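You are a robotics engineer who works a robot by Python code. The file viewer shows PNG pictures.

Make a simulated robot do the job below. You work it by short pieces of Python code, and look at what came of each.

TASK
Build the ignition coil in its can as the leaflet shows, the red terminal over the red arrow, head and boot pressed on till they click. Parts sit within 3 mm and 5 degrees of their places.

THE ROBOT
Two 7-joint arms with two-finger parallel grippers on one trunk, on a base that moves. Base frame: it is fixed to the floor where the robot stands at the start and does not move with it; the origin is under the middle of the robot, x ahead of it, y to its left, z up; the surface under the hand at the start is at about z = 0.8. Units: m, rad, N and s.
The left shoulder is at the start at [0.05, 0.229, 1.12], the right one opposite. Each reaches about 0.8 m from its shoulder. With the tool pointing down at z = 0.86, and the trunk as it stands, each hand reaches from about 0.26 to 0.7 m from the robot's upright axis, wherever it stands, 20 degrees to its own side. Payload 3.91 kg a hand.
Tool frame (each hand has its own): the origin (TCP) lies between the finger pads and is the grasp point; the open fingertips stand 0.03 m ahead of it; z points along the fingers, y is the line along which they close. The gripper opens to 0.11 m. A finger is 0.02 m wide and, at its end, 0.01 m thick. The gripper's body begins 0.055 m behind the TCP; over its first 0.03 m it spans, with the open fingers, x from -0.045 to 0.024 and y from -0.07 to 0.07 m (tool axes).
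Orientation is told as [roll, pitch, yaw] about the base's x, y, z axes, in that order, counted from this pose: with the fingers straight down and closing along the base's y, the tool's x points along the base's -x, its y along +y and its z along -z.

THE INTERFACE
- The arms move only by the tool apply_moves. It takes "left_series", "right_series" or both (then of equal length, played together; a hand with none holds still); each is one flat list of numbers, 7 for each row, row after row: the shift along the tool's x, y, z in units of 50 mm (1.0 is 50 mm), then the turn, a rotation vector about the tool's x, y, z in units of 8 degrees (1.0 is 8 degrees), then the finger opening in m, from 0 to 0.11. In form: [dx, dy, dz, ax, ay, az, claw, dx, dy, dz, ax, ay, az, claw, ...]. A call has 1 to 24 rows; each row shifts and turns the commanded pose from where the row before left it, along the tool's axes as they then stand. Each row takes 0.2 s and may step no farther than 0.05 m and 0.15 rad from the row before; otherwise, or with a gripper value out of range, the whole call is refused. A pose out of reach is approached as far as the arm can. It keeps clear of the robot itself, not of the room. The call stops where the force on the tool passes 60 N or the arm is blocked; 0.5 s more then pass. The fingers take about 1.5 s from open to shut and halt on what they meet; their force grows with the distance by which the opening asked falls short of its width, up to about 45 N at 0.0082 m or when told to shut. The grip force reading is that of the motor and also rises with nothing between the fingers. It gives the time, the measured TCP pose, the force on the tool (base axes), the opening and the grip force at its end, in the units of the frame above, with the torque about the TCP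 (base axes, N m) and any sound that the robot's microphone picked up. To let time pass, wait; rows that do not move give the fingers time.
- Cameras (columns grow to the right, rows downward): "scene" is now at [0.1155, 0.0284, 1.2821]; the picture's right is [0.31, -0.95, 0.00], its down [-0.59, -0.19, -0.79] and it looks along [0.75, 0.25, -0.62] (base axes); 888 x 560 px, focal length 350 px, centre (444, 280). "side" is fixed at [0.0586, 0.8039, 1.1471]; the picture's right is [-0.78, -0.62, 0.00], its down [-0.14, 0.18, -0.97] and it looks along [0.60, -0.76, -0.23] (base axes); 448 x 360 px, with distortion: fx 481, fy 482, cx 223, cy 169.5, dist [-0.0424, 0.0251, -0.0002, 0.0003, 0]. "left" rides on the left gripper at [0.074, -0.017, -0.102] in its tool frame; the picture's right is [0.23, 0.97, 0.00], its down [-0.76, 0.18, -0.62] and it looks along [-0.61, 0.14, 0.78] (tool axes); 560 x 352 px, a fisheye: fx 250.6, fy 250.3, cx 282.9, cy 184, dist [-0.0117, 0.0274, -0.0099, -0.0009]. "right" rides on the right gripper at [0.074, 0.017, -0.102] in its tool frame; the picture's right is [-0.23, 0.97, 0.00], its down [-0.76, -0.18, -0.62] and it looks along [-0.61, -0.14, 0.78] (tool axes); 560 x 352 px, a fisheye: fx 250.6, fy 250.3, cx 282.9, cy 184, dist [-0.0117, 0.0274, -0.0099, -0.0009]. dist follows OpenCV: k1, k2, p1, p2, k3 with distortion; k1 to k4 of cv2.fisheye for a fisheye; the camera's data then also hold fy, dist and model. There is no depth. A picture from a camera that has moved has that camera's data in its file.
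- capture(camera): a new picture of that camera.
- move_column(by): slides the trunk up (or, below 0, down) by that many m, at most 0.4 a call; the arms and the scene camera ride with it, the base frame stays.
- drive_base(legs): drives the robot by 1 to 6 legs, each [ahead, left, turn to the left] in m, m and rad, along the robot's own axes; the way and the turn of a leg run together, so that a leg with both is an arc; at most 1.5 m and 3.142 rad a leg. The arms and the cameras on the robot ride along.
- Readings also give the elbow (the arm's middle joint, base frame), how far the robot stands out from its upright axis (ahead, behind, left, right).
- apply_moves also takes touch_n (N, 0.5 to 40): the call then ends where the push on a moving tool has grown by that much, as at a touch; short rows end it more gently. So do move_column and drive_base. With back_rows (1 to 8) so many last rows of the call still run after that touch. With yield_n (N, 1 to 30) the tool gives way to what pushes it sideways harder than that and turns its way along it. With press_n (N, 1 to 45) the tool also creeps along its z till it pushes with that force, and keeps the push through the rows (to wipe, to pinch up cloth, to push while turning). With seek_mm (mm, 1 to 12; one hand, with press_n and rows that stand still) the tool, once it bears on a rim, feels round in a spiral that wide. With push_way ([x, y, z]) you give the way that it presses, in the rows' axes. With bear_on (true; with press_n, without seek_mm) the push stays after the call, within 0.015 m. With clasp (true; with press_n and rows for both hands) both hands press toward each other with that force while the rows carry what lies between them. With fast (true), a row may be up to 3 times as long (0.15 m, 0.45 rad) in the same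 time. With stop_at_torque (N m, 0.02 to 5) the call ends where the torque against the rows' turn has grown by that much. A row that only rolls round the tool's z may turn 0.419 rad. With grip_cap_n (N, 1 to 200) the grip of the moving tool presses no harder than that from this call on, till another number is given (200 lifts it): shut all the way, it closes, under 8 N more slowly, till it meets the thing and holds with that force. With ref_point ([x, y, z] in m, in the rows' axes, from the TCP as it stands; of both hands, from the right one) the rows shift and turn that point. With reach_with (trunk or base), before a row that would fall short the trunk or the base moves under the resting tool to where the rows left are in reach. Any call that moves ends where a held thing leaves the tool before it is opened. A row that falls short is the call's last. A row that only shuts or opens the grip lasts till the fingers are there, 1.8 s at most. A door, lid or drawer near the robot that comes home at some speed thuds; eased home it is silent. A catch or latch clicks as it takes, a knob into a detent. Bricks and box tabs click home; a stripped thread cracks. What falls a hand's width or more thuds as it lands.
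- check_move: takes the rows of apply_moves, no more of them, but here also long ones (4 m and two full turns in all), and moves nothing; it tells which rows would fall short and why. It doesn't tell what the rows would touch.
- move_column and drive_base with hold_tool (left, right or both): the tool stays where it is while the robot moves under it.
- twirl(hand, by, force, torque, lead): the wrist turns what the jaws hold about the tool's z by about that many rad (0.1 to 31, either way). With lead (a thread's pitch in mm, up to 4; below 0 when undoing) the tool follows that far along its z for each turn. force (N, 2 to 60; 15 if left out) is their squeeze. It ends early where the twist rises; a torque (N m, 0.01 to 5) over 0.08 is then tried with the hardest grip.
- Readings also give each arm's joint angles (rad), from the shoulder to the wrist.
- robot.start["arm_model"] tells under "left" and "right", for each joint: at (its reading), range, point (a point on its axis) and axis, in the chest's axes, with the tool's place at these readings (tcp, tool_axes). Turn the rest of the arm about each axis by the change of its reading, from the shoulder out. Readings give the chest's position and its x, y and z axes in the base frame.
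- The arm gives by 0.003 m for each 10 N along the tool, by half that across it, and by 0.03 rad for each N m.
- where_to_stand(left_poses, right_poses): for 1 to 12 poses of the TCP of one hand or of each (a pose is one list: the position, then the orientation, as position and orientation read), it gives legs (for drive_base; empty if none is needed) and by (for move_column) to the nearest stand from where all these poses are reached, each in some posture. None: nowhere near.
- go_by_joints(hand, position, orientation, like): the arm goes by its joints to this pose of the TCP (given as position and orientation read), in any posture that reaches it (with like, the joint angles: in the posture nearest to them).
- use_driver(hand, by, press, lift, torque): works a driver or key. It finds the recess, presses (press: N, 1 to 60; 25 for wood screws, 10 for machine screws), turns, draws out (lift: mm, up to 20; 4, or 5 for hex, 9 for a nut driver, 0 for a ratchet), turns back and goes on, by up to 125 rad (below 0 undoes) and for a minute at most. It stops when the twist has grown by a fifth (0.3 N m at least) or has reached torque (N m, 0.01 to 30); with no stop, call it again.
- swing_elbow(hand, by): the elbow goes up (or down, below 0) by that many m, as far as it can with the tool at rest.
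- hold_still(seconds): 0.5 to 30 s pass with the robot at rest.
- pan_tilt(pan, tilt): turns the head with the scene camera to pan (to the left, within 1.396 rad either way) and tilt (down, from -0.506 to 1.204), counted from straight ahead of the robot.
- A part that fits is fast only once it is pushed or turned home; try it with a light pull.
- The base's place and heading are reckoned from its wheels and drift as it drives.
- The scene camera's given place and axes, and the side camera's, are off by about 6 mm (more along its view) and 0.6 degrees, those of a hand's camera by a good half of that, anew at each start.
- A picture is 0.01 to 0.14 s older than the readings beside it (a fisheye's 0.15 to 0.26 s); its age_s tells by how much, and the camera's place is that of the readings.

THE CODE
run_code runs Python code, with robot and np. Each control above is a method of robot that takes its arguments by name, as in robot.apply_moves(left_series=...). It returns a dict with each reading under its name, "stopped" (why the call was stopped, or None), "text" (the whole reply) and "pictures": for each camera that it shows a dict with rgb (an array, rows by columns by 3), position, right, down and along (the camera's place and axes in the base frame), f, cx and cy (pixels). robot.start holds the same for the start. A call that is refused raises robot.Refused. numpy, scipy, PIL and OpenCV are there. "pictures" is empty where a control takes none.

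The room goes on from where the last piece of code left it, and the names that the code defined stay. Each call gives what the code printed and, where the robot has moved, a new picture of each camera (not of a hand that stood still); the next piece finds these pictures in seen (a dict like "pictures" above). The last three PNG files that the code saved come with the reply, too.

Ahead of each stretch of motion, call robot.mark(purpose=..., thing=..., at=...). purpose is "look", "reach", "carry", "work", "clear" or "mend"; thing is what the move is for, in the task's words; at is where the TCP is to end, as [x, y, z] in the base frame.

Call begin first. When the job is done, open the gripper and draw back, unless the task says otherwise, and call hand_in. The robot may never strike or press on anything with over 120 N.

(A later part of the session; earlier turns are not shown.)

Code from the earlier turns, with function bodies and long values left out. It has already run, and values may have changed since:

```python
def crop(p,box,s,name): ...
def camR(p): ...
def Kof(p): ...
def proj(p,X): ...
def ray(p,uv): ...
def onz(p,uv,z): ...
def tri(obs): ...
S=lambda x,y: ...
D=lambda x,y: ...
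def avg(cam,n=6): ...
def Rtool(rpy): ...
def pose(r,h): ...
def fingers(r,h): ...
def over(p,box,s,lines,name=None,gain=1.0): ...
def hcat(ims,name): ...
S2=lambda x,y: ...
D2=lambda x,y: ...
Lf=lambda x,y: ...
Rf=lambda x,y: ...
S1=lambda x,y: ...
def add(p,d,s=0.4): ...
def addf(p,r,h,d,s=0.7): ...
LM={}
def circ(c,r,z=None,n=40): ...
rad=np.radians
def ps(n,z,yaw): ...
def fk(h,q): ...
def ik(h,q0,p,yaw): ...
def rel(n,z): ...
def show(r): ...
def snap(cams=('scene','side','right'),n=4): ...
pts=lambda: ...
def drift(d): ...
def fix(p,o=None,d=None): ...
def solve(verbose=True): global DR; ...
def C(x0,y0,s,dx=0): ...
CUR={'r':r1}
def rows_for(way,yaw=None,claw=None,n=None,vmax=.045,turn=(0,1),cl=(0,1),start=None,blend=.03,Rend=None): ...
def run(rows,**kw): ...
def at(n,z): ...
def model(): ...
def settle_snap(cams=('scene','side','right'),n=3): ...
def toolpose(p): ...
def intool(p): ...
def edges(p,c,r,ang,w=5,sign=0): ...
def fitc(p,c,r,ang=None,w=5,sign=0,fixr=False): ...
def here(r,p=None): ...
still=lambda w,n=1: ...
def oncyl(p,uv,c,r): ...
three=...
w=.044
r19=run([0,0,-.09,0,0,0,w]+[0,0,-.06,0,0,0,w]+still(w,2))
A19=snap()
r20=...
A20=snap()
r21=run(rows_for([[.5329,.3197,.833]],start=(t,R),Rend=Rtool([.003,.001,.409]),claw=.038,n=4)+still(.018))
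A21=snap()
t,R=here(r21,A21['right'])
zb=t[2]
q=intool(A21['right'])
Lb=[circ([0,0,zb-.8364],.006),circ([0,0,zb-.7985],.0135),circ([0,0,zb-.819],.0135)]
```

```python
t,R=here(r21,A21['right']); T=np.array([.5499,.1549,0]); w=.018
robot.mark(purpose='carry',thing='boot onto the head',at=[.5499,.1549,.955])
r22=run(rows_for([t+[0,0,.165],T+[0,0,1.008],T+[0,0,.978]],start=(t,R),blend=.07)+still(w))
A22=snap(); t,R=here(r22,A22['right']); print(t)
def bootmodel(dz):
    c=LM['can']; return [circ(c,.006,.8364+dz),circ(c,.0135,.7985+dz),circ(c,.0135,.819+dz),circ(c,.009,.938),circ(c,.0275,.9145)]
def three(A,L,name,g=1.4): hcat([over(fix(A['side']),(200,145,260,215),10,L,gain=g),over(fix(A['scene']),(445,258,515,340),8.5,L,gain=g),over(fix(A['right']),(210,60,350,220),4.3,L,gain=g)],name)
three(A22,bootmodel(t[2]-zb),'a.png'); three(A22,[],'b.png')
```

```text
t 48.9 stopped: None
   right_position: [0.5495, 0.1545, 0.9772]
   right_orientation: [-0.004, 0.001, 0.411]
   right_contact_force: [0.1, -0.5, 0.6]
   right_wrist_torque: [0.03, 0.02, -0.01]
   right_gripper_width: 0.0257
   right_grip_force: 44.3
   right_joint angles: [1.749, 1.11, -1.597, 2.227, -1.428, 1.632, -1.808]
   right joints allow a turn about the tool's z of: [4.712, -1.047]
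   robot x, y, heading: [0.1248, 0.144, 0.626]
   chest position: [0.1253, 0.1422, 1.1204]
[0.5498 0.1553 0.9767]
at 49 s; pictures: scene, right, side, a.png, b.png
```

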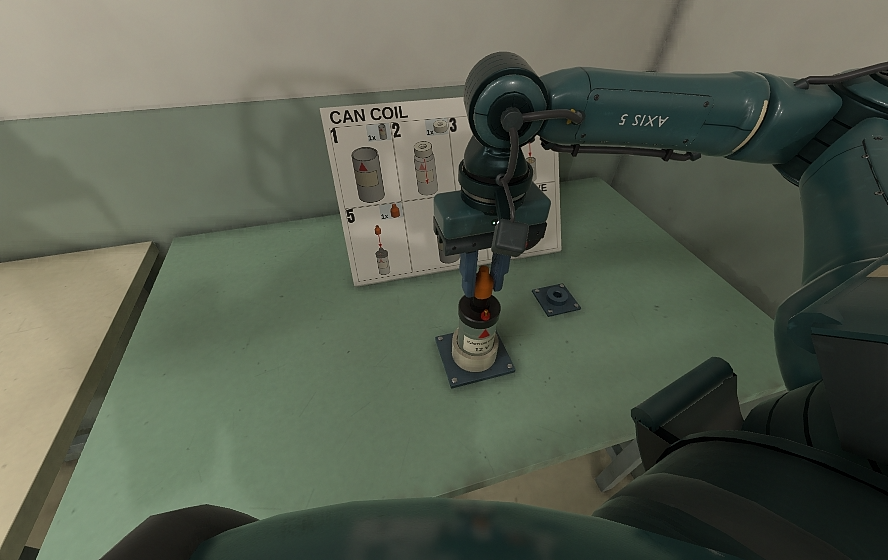

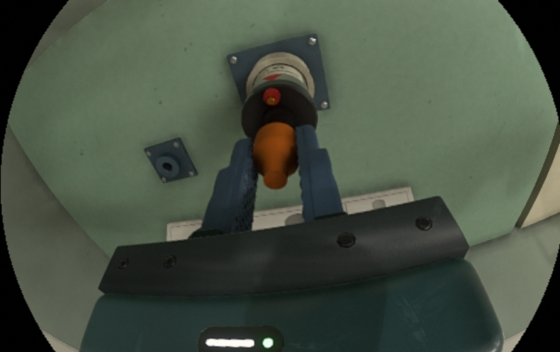

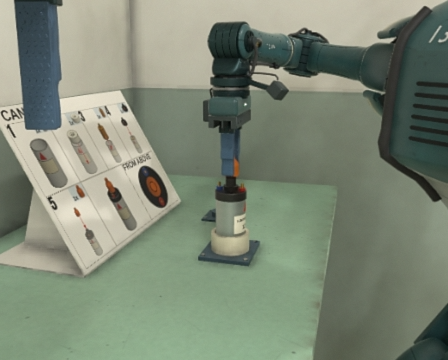

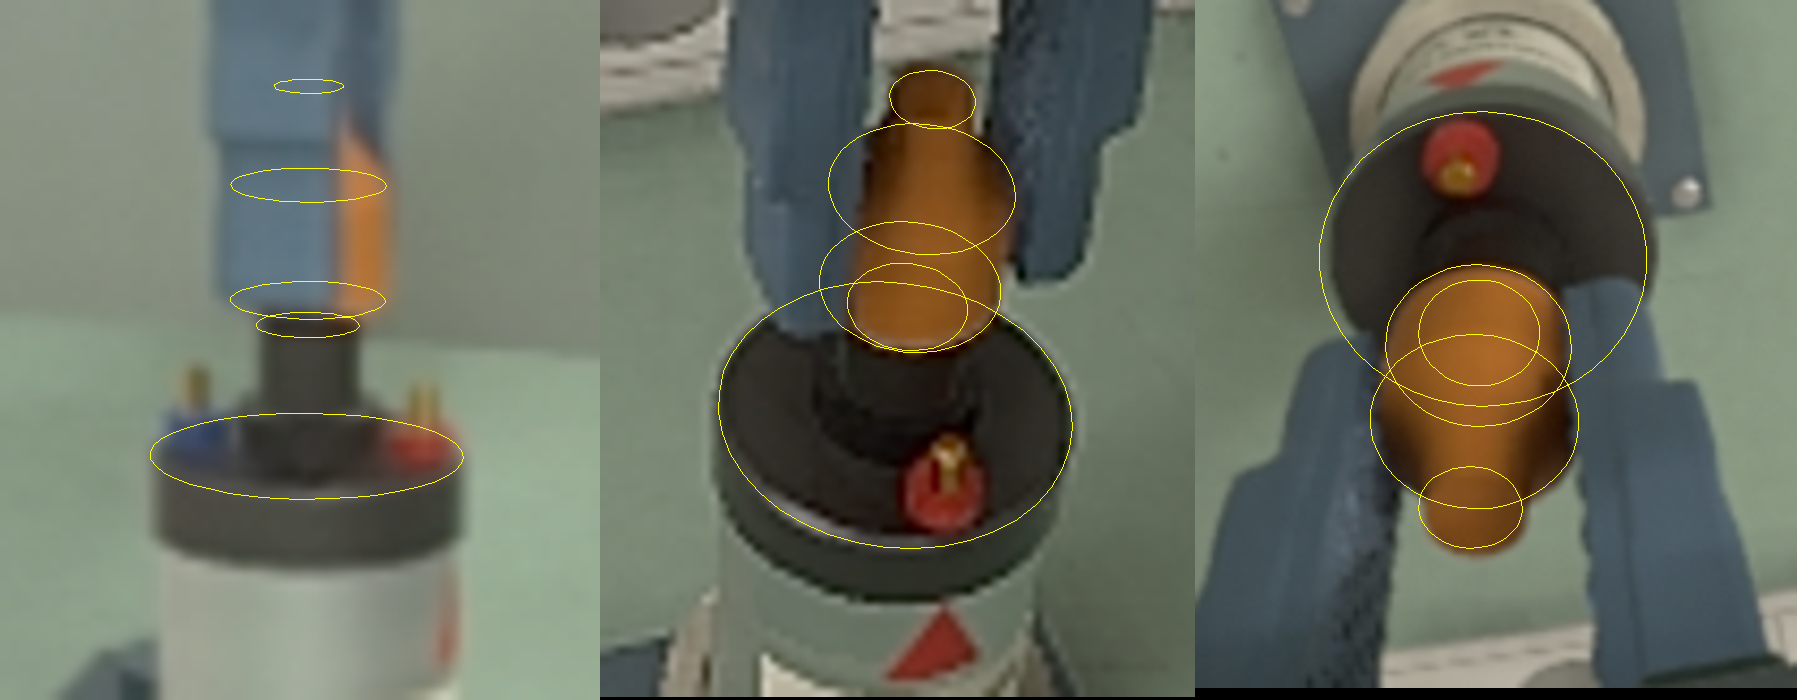

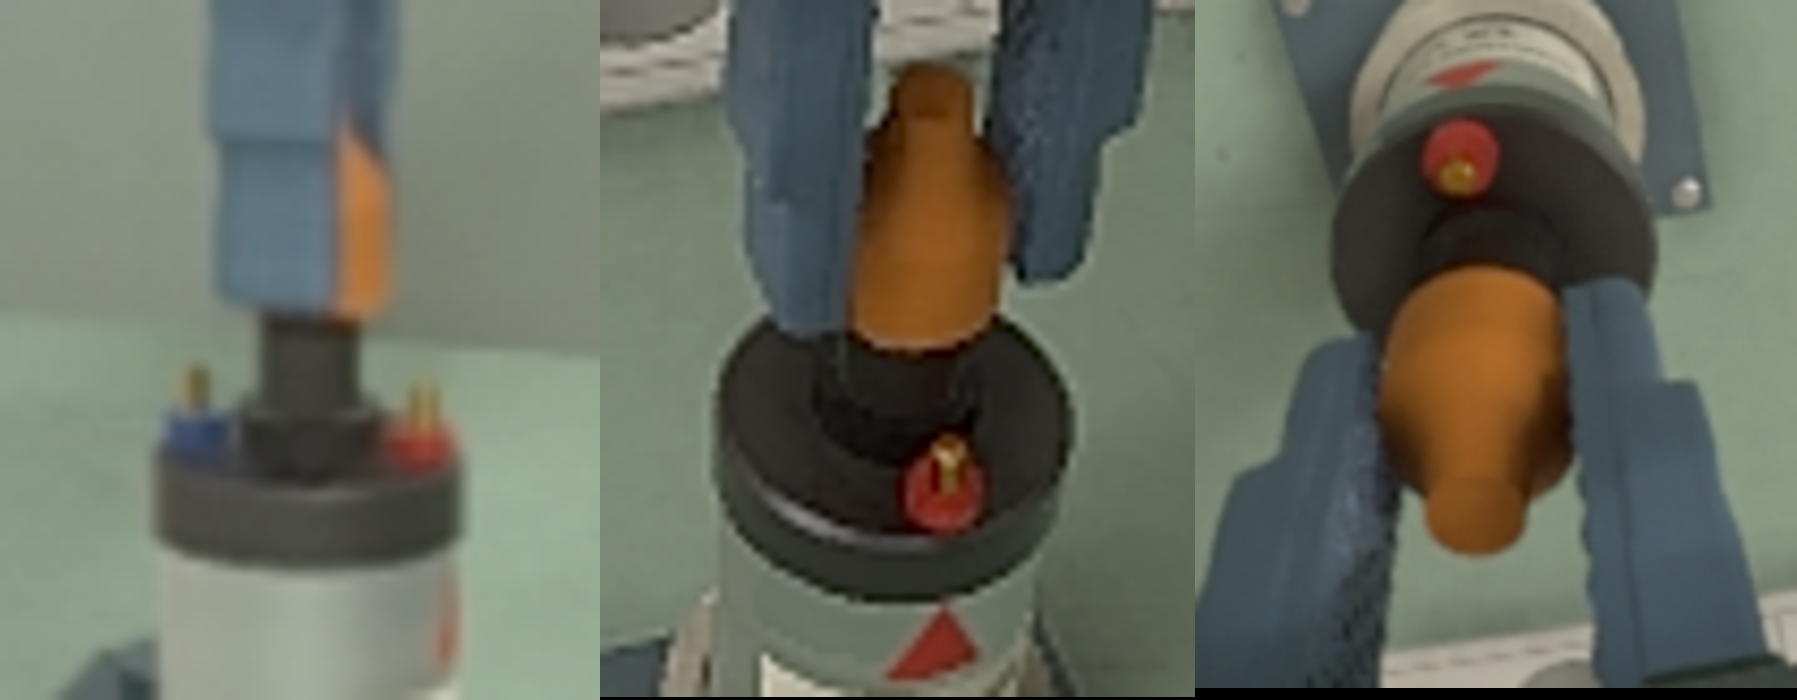

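```python
robot.mark(purpose='work',thing='boot: press on till it clicks',at=[.5499,.1549,.956])
r23=run([0,.008,.06,0,0,0,w]+[0,0,.08,0,0,0,w]*3+[0,0,.06,0,0,0,w]*4,touch_n=10)
A23=snap(); t,R=here(r23,A23['right']); print(t)
three(A23,[],'b.png')
```

```text
t 51.1 stopped: stopped in row 8 (right hand): the force on the tool changed by as much as was asked; the commanded pose now lies on the row's line, as far along as the tool got
   right_position: [0.5486, 0.1557, 0.9585]
   right_orientation: [-0.004, -0.003, 0.41]
   right_contact_force: [0.0, -1.1, 1.9]
   right_wrist_torque: [-0.01, 0.01, -0.01]
   right_gripper_width: 0.0257
   right_grip_force: 44.2
   right_joint angles: [1.705, 1.114, -1.628, 2.238, -1.489, 1.587, -1.805]
   right joints allow a turn about the tool's z of: [4.712, -1.047]
   robot x, y, heading: [0.1248, 0.1439, 0.626]
   chest position: [0.1249, 0.1422, 1.1237]
   heard: snap
   stopped in row 8 (right hand): the force on the tool changed by as much as was asked; the commanded pose now lies on the row's line, as far along as the tool got
[0.5486 0.1555 0.9586]
at 51 s; pictures: scene, right, side, b.png
```

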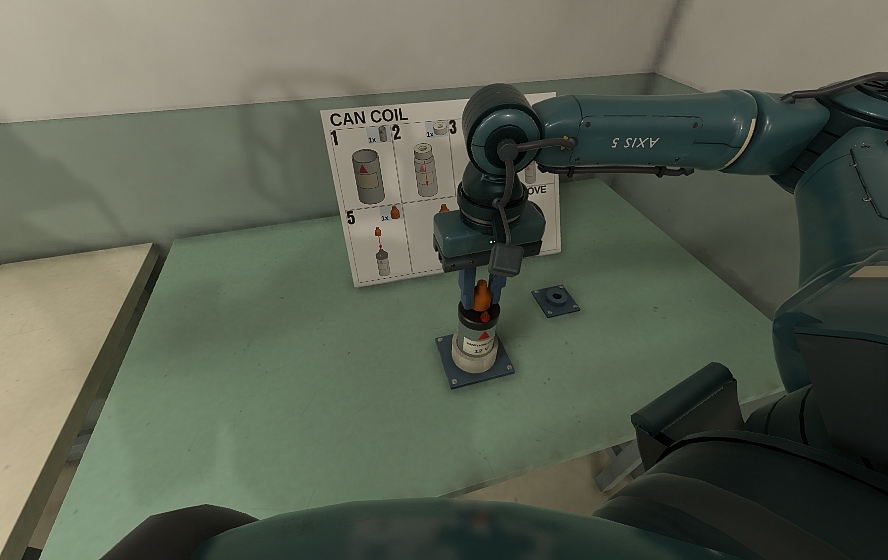

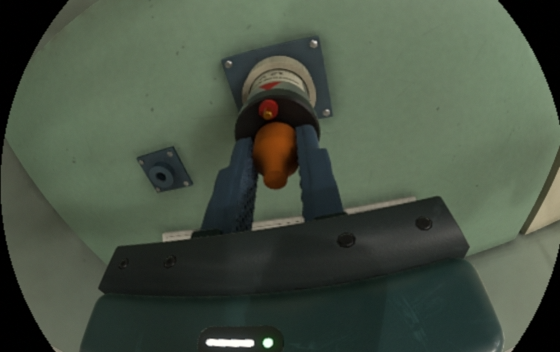

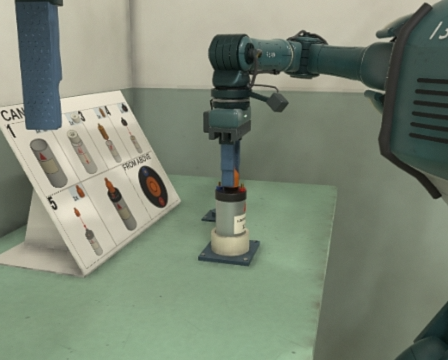

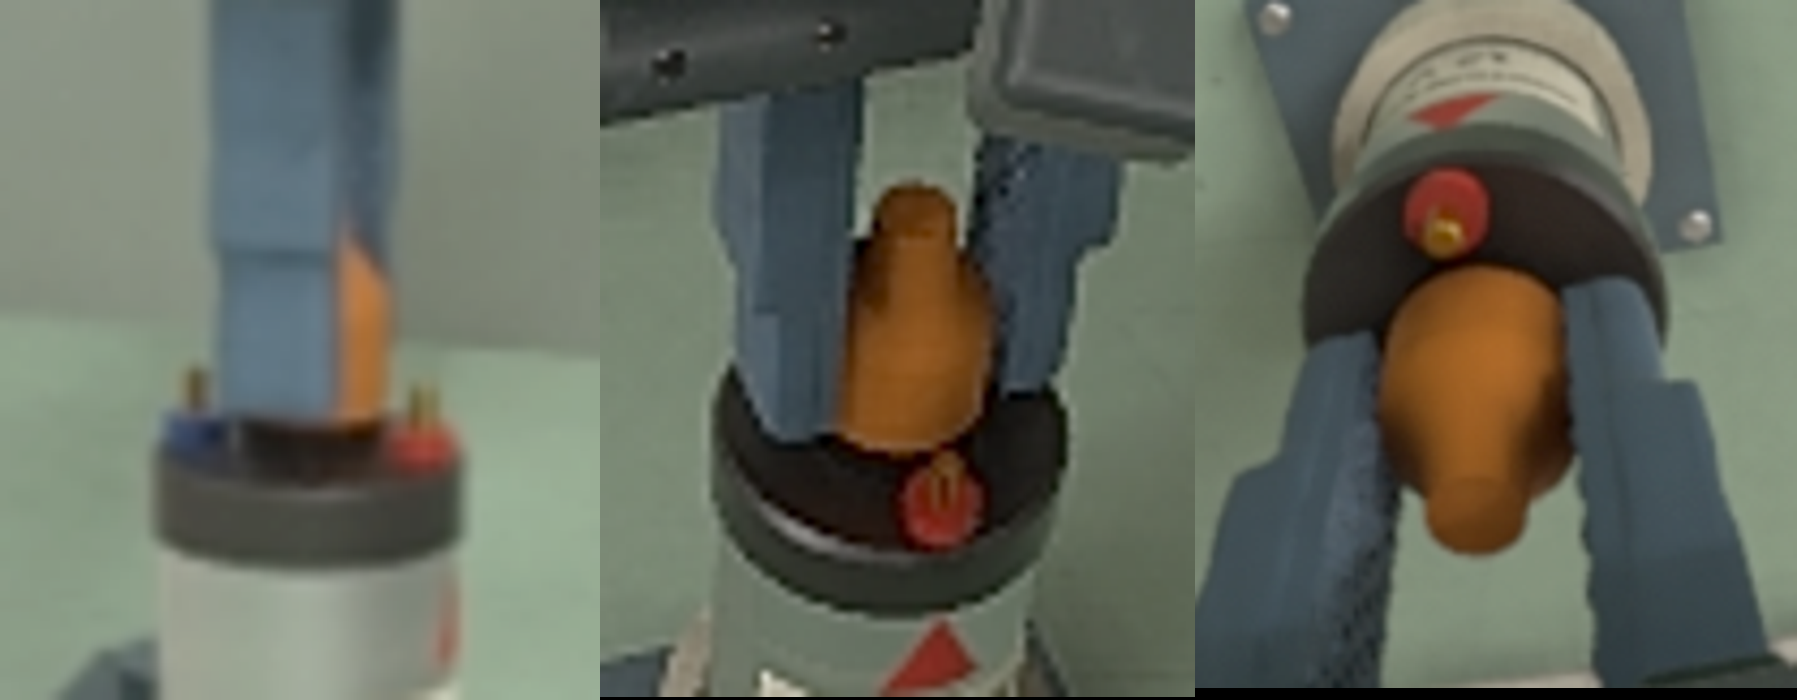

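```python
robot.mark(purpose='work',thing='boot: light pull',at=[.5486,.1555,.959])
r24=run([0,0,-.056,0,0,0,w]+still(w,2))
A24=snap(); three(A24,[],'b.png')
```

```text
t 51.8 stopped: None
   right_position: [0.5487, 0.1556, 0.9586]
   right_orientation: [-0.002, -0.002, 0.41]
   right_contact_force: [-0.2, 0.5, -5.4]
   right_mean force: [-0.54, 0.49, -5.23]
   right_wrist_torque: [0.05, -0.03, 0.0]
   right_gripper_width: 0.0257
   right_grip_force: 43.7
   right_joint angles: [1.705, 1.114, -1.627, 2.238, -1.487, 1.587, -1.806]
   right joints allow a turn about the tool's z of: [4.712, -1.047]
   robot x, y, heading: [0.1248, 0.1439, 0.626]
   chest position: [0.1253, 0.1422, 1.1238]
at 52 s; pictures: scene, side, b.png
```

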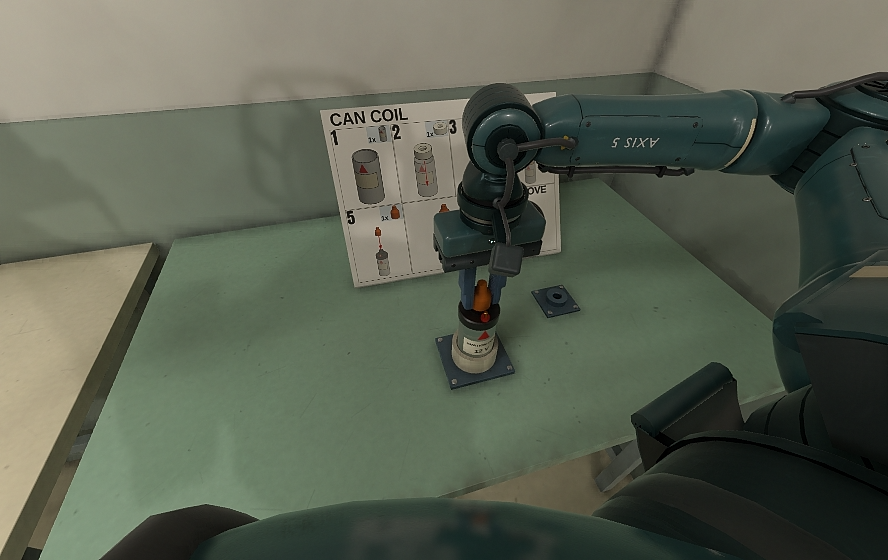

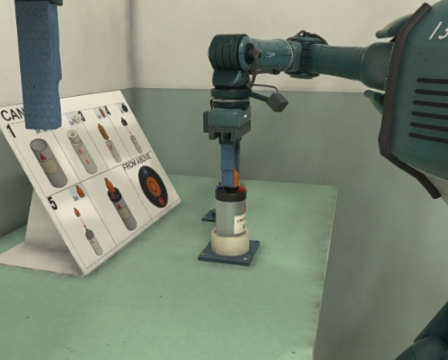

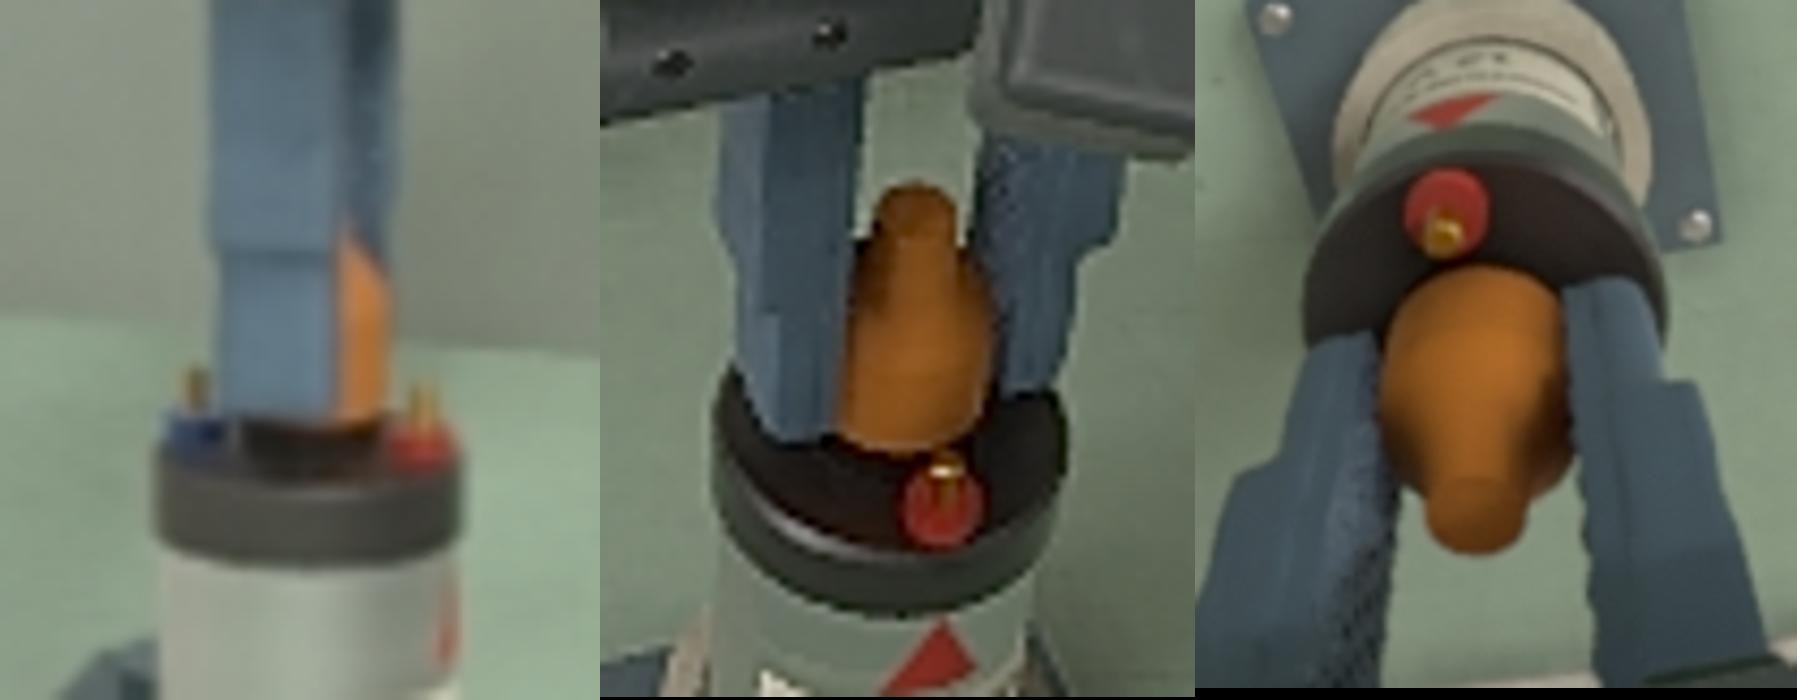

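```python
t,R=here(r24,A24['right']); E=t+[0,0,.125]
robot.mark(purpose='clear',thing='finished ignition coil',at=[float(x) for x in E])
CUR['claw']=.042
r25=run(still(.042)+rows_for([E],start=(t,R),claw=.09,vmax=.035)+still(.09))
A25=snap()
hcat([over(fix(A25['side']),(195,155,265,270),8,[],gain=1.3),over(fix(A25['scene']),(435,270,520,392),7.5,[],gain=1.3),over(fix(A25['right']),(230,30,330,140),7,[],gain=1.3)],'a.png')
```

```text
t 54.2 stopped: None
   right_position: [0.5492, 0.1549, 1.0867]
   right_orientation: [0.0, 0.002, 0.411]
   right_contact_force: [0.3, -0.2, -0.6]
   right_wrist_torque: [0.03, -0.01, -0.03]
   right_gripper_width: 0.0905
   right_grip_force: 0.0
   right_joint angles: [1.948, 1.045, -1.459, 2.1, -1.176, 1.845, -1.81]
   right joints allow a turn about the tool's z of: [4.887, -1.222]
   robot x, y, heading: [0.1248, 0.1439, 0.626]
   chest position: [0.1253, 0.1416, 1.1229]
at 54 s; pictures: scene, right, side, a.png
```

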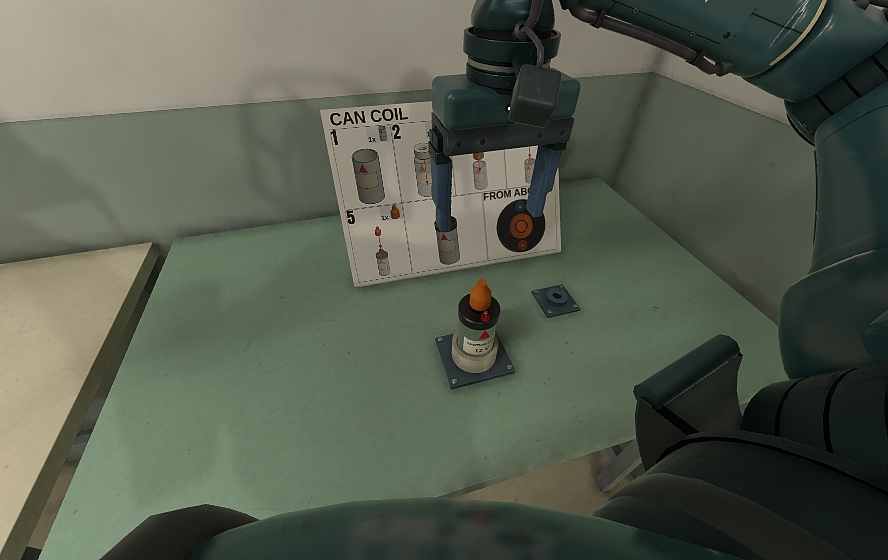

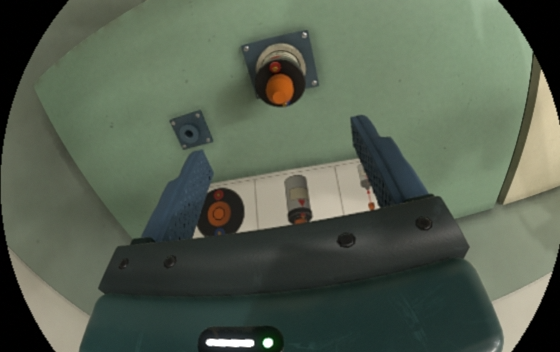

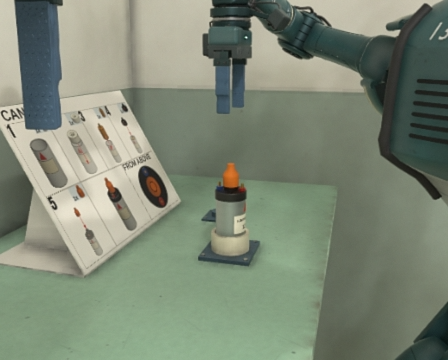

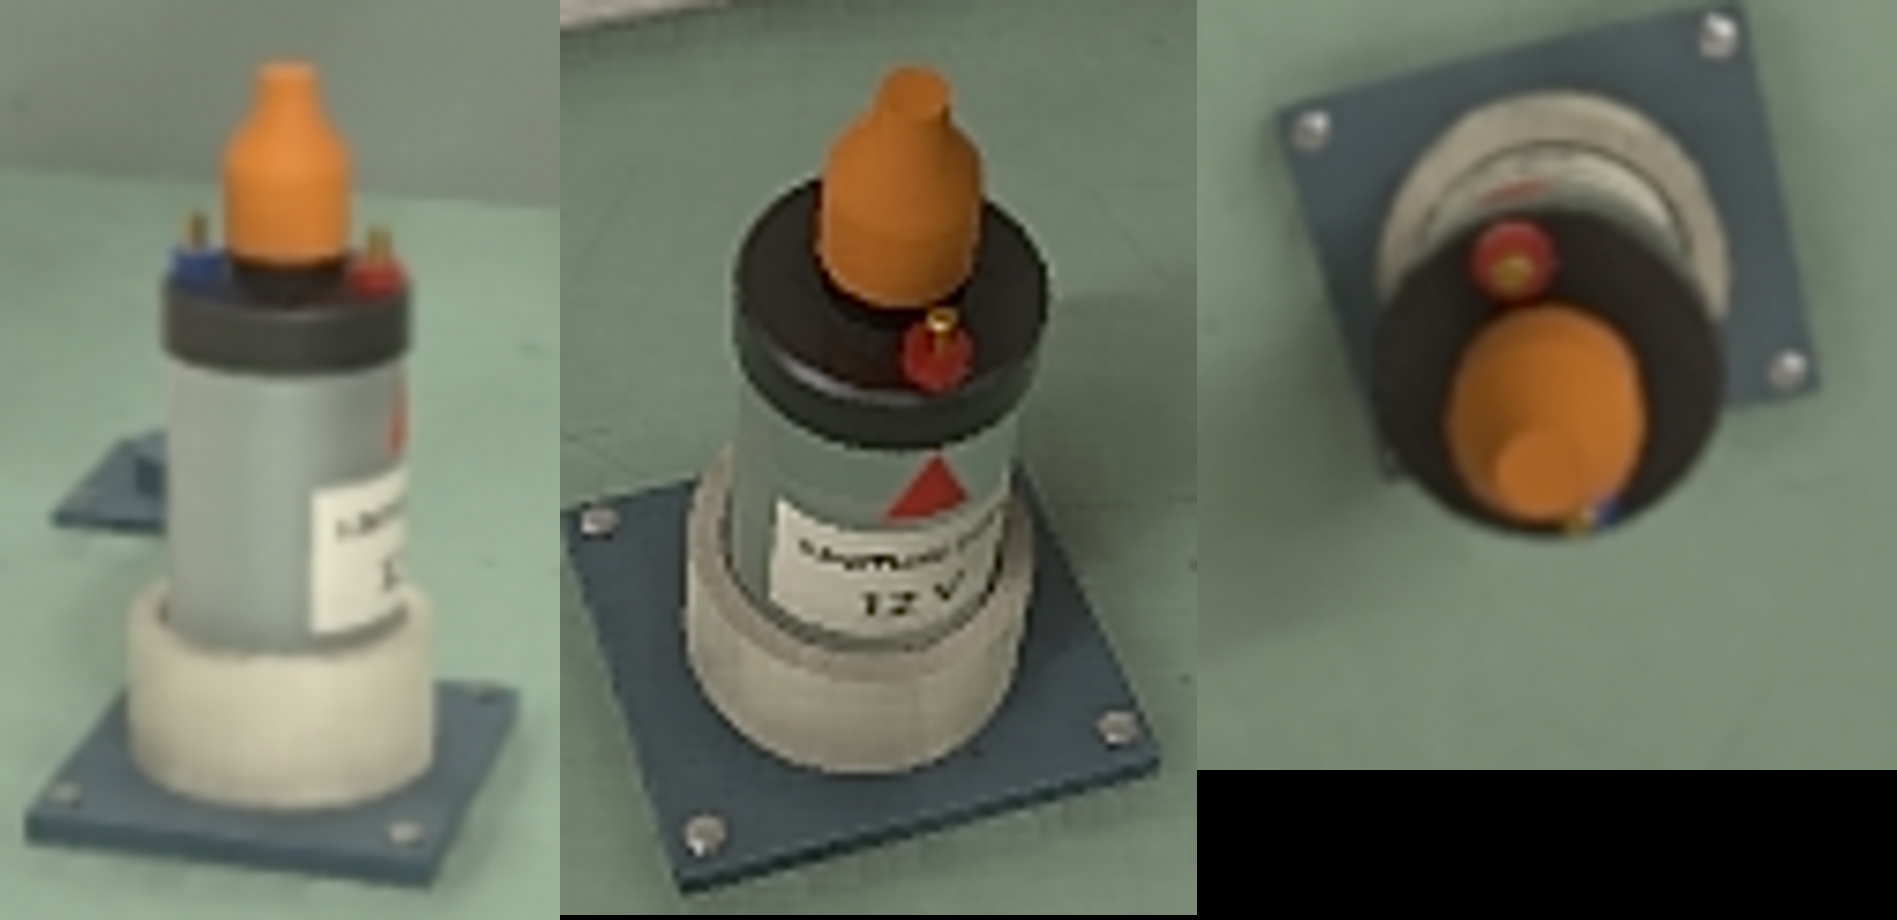

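```python
p=fix(A20['scene']); a=C(445,278,10,600)
rd,bl=onz(p,[a(1010,324),a(895,102)],.9288); m=(rd+bl)/2
print('red direction',np.degrees(np.arctan2(*(rd-bl)[1::-1]))%360,'head centre off can (mm)',(m-LM['can'])[:2]*1000)
print('arrow',[oncyl(p,a(*u),m,.026) for u in [(1006,507),(927,600),(1047,569)]])
X,_=tri([(fix(A25['scene']),C(435,270,7.5,560)(914,93)),(fix(A25['side']),C(195,155,8)(288,68))]); print('boot tip',X,(X-LM['can'])[:2]*1000)
```

```text
red direction 204.45120823974773 head centre off can (mm) [-0.8771  0.5029]
arrow [(np.float64(204.7), np.float64(0.8987)), (np.float64(184.7), np.float64(0.8799)), (np.float64(223.4), np.float64(0.8802))]
boot tip [0.5484 0.155  0.9629] [-0.8583  0.347 ]
at 54 s; pictures: none, as the robot has not moved
```

Request:
hand_in()

```text
Handed in.
```

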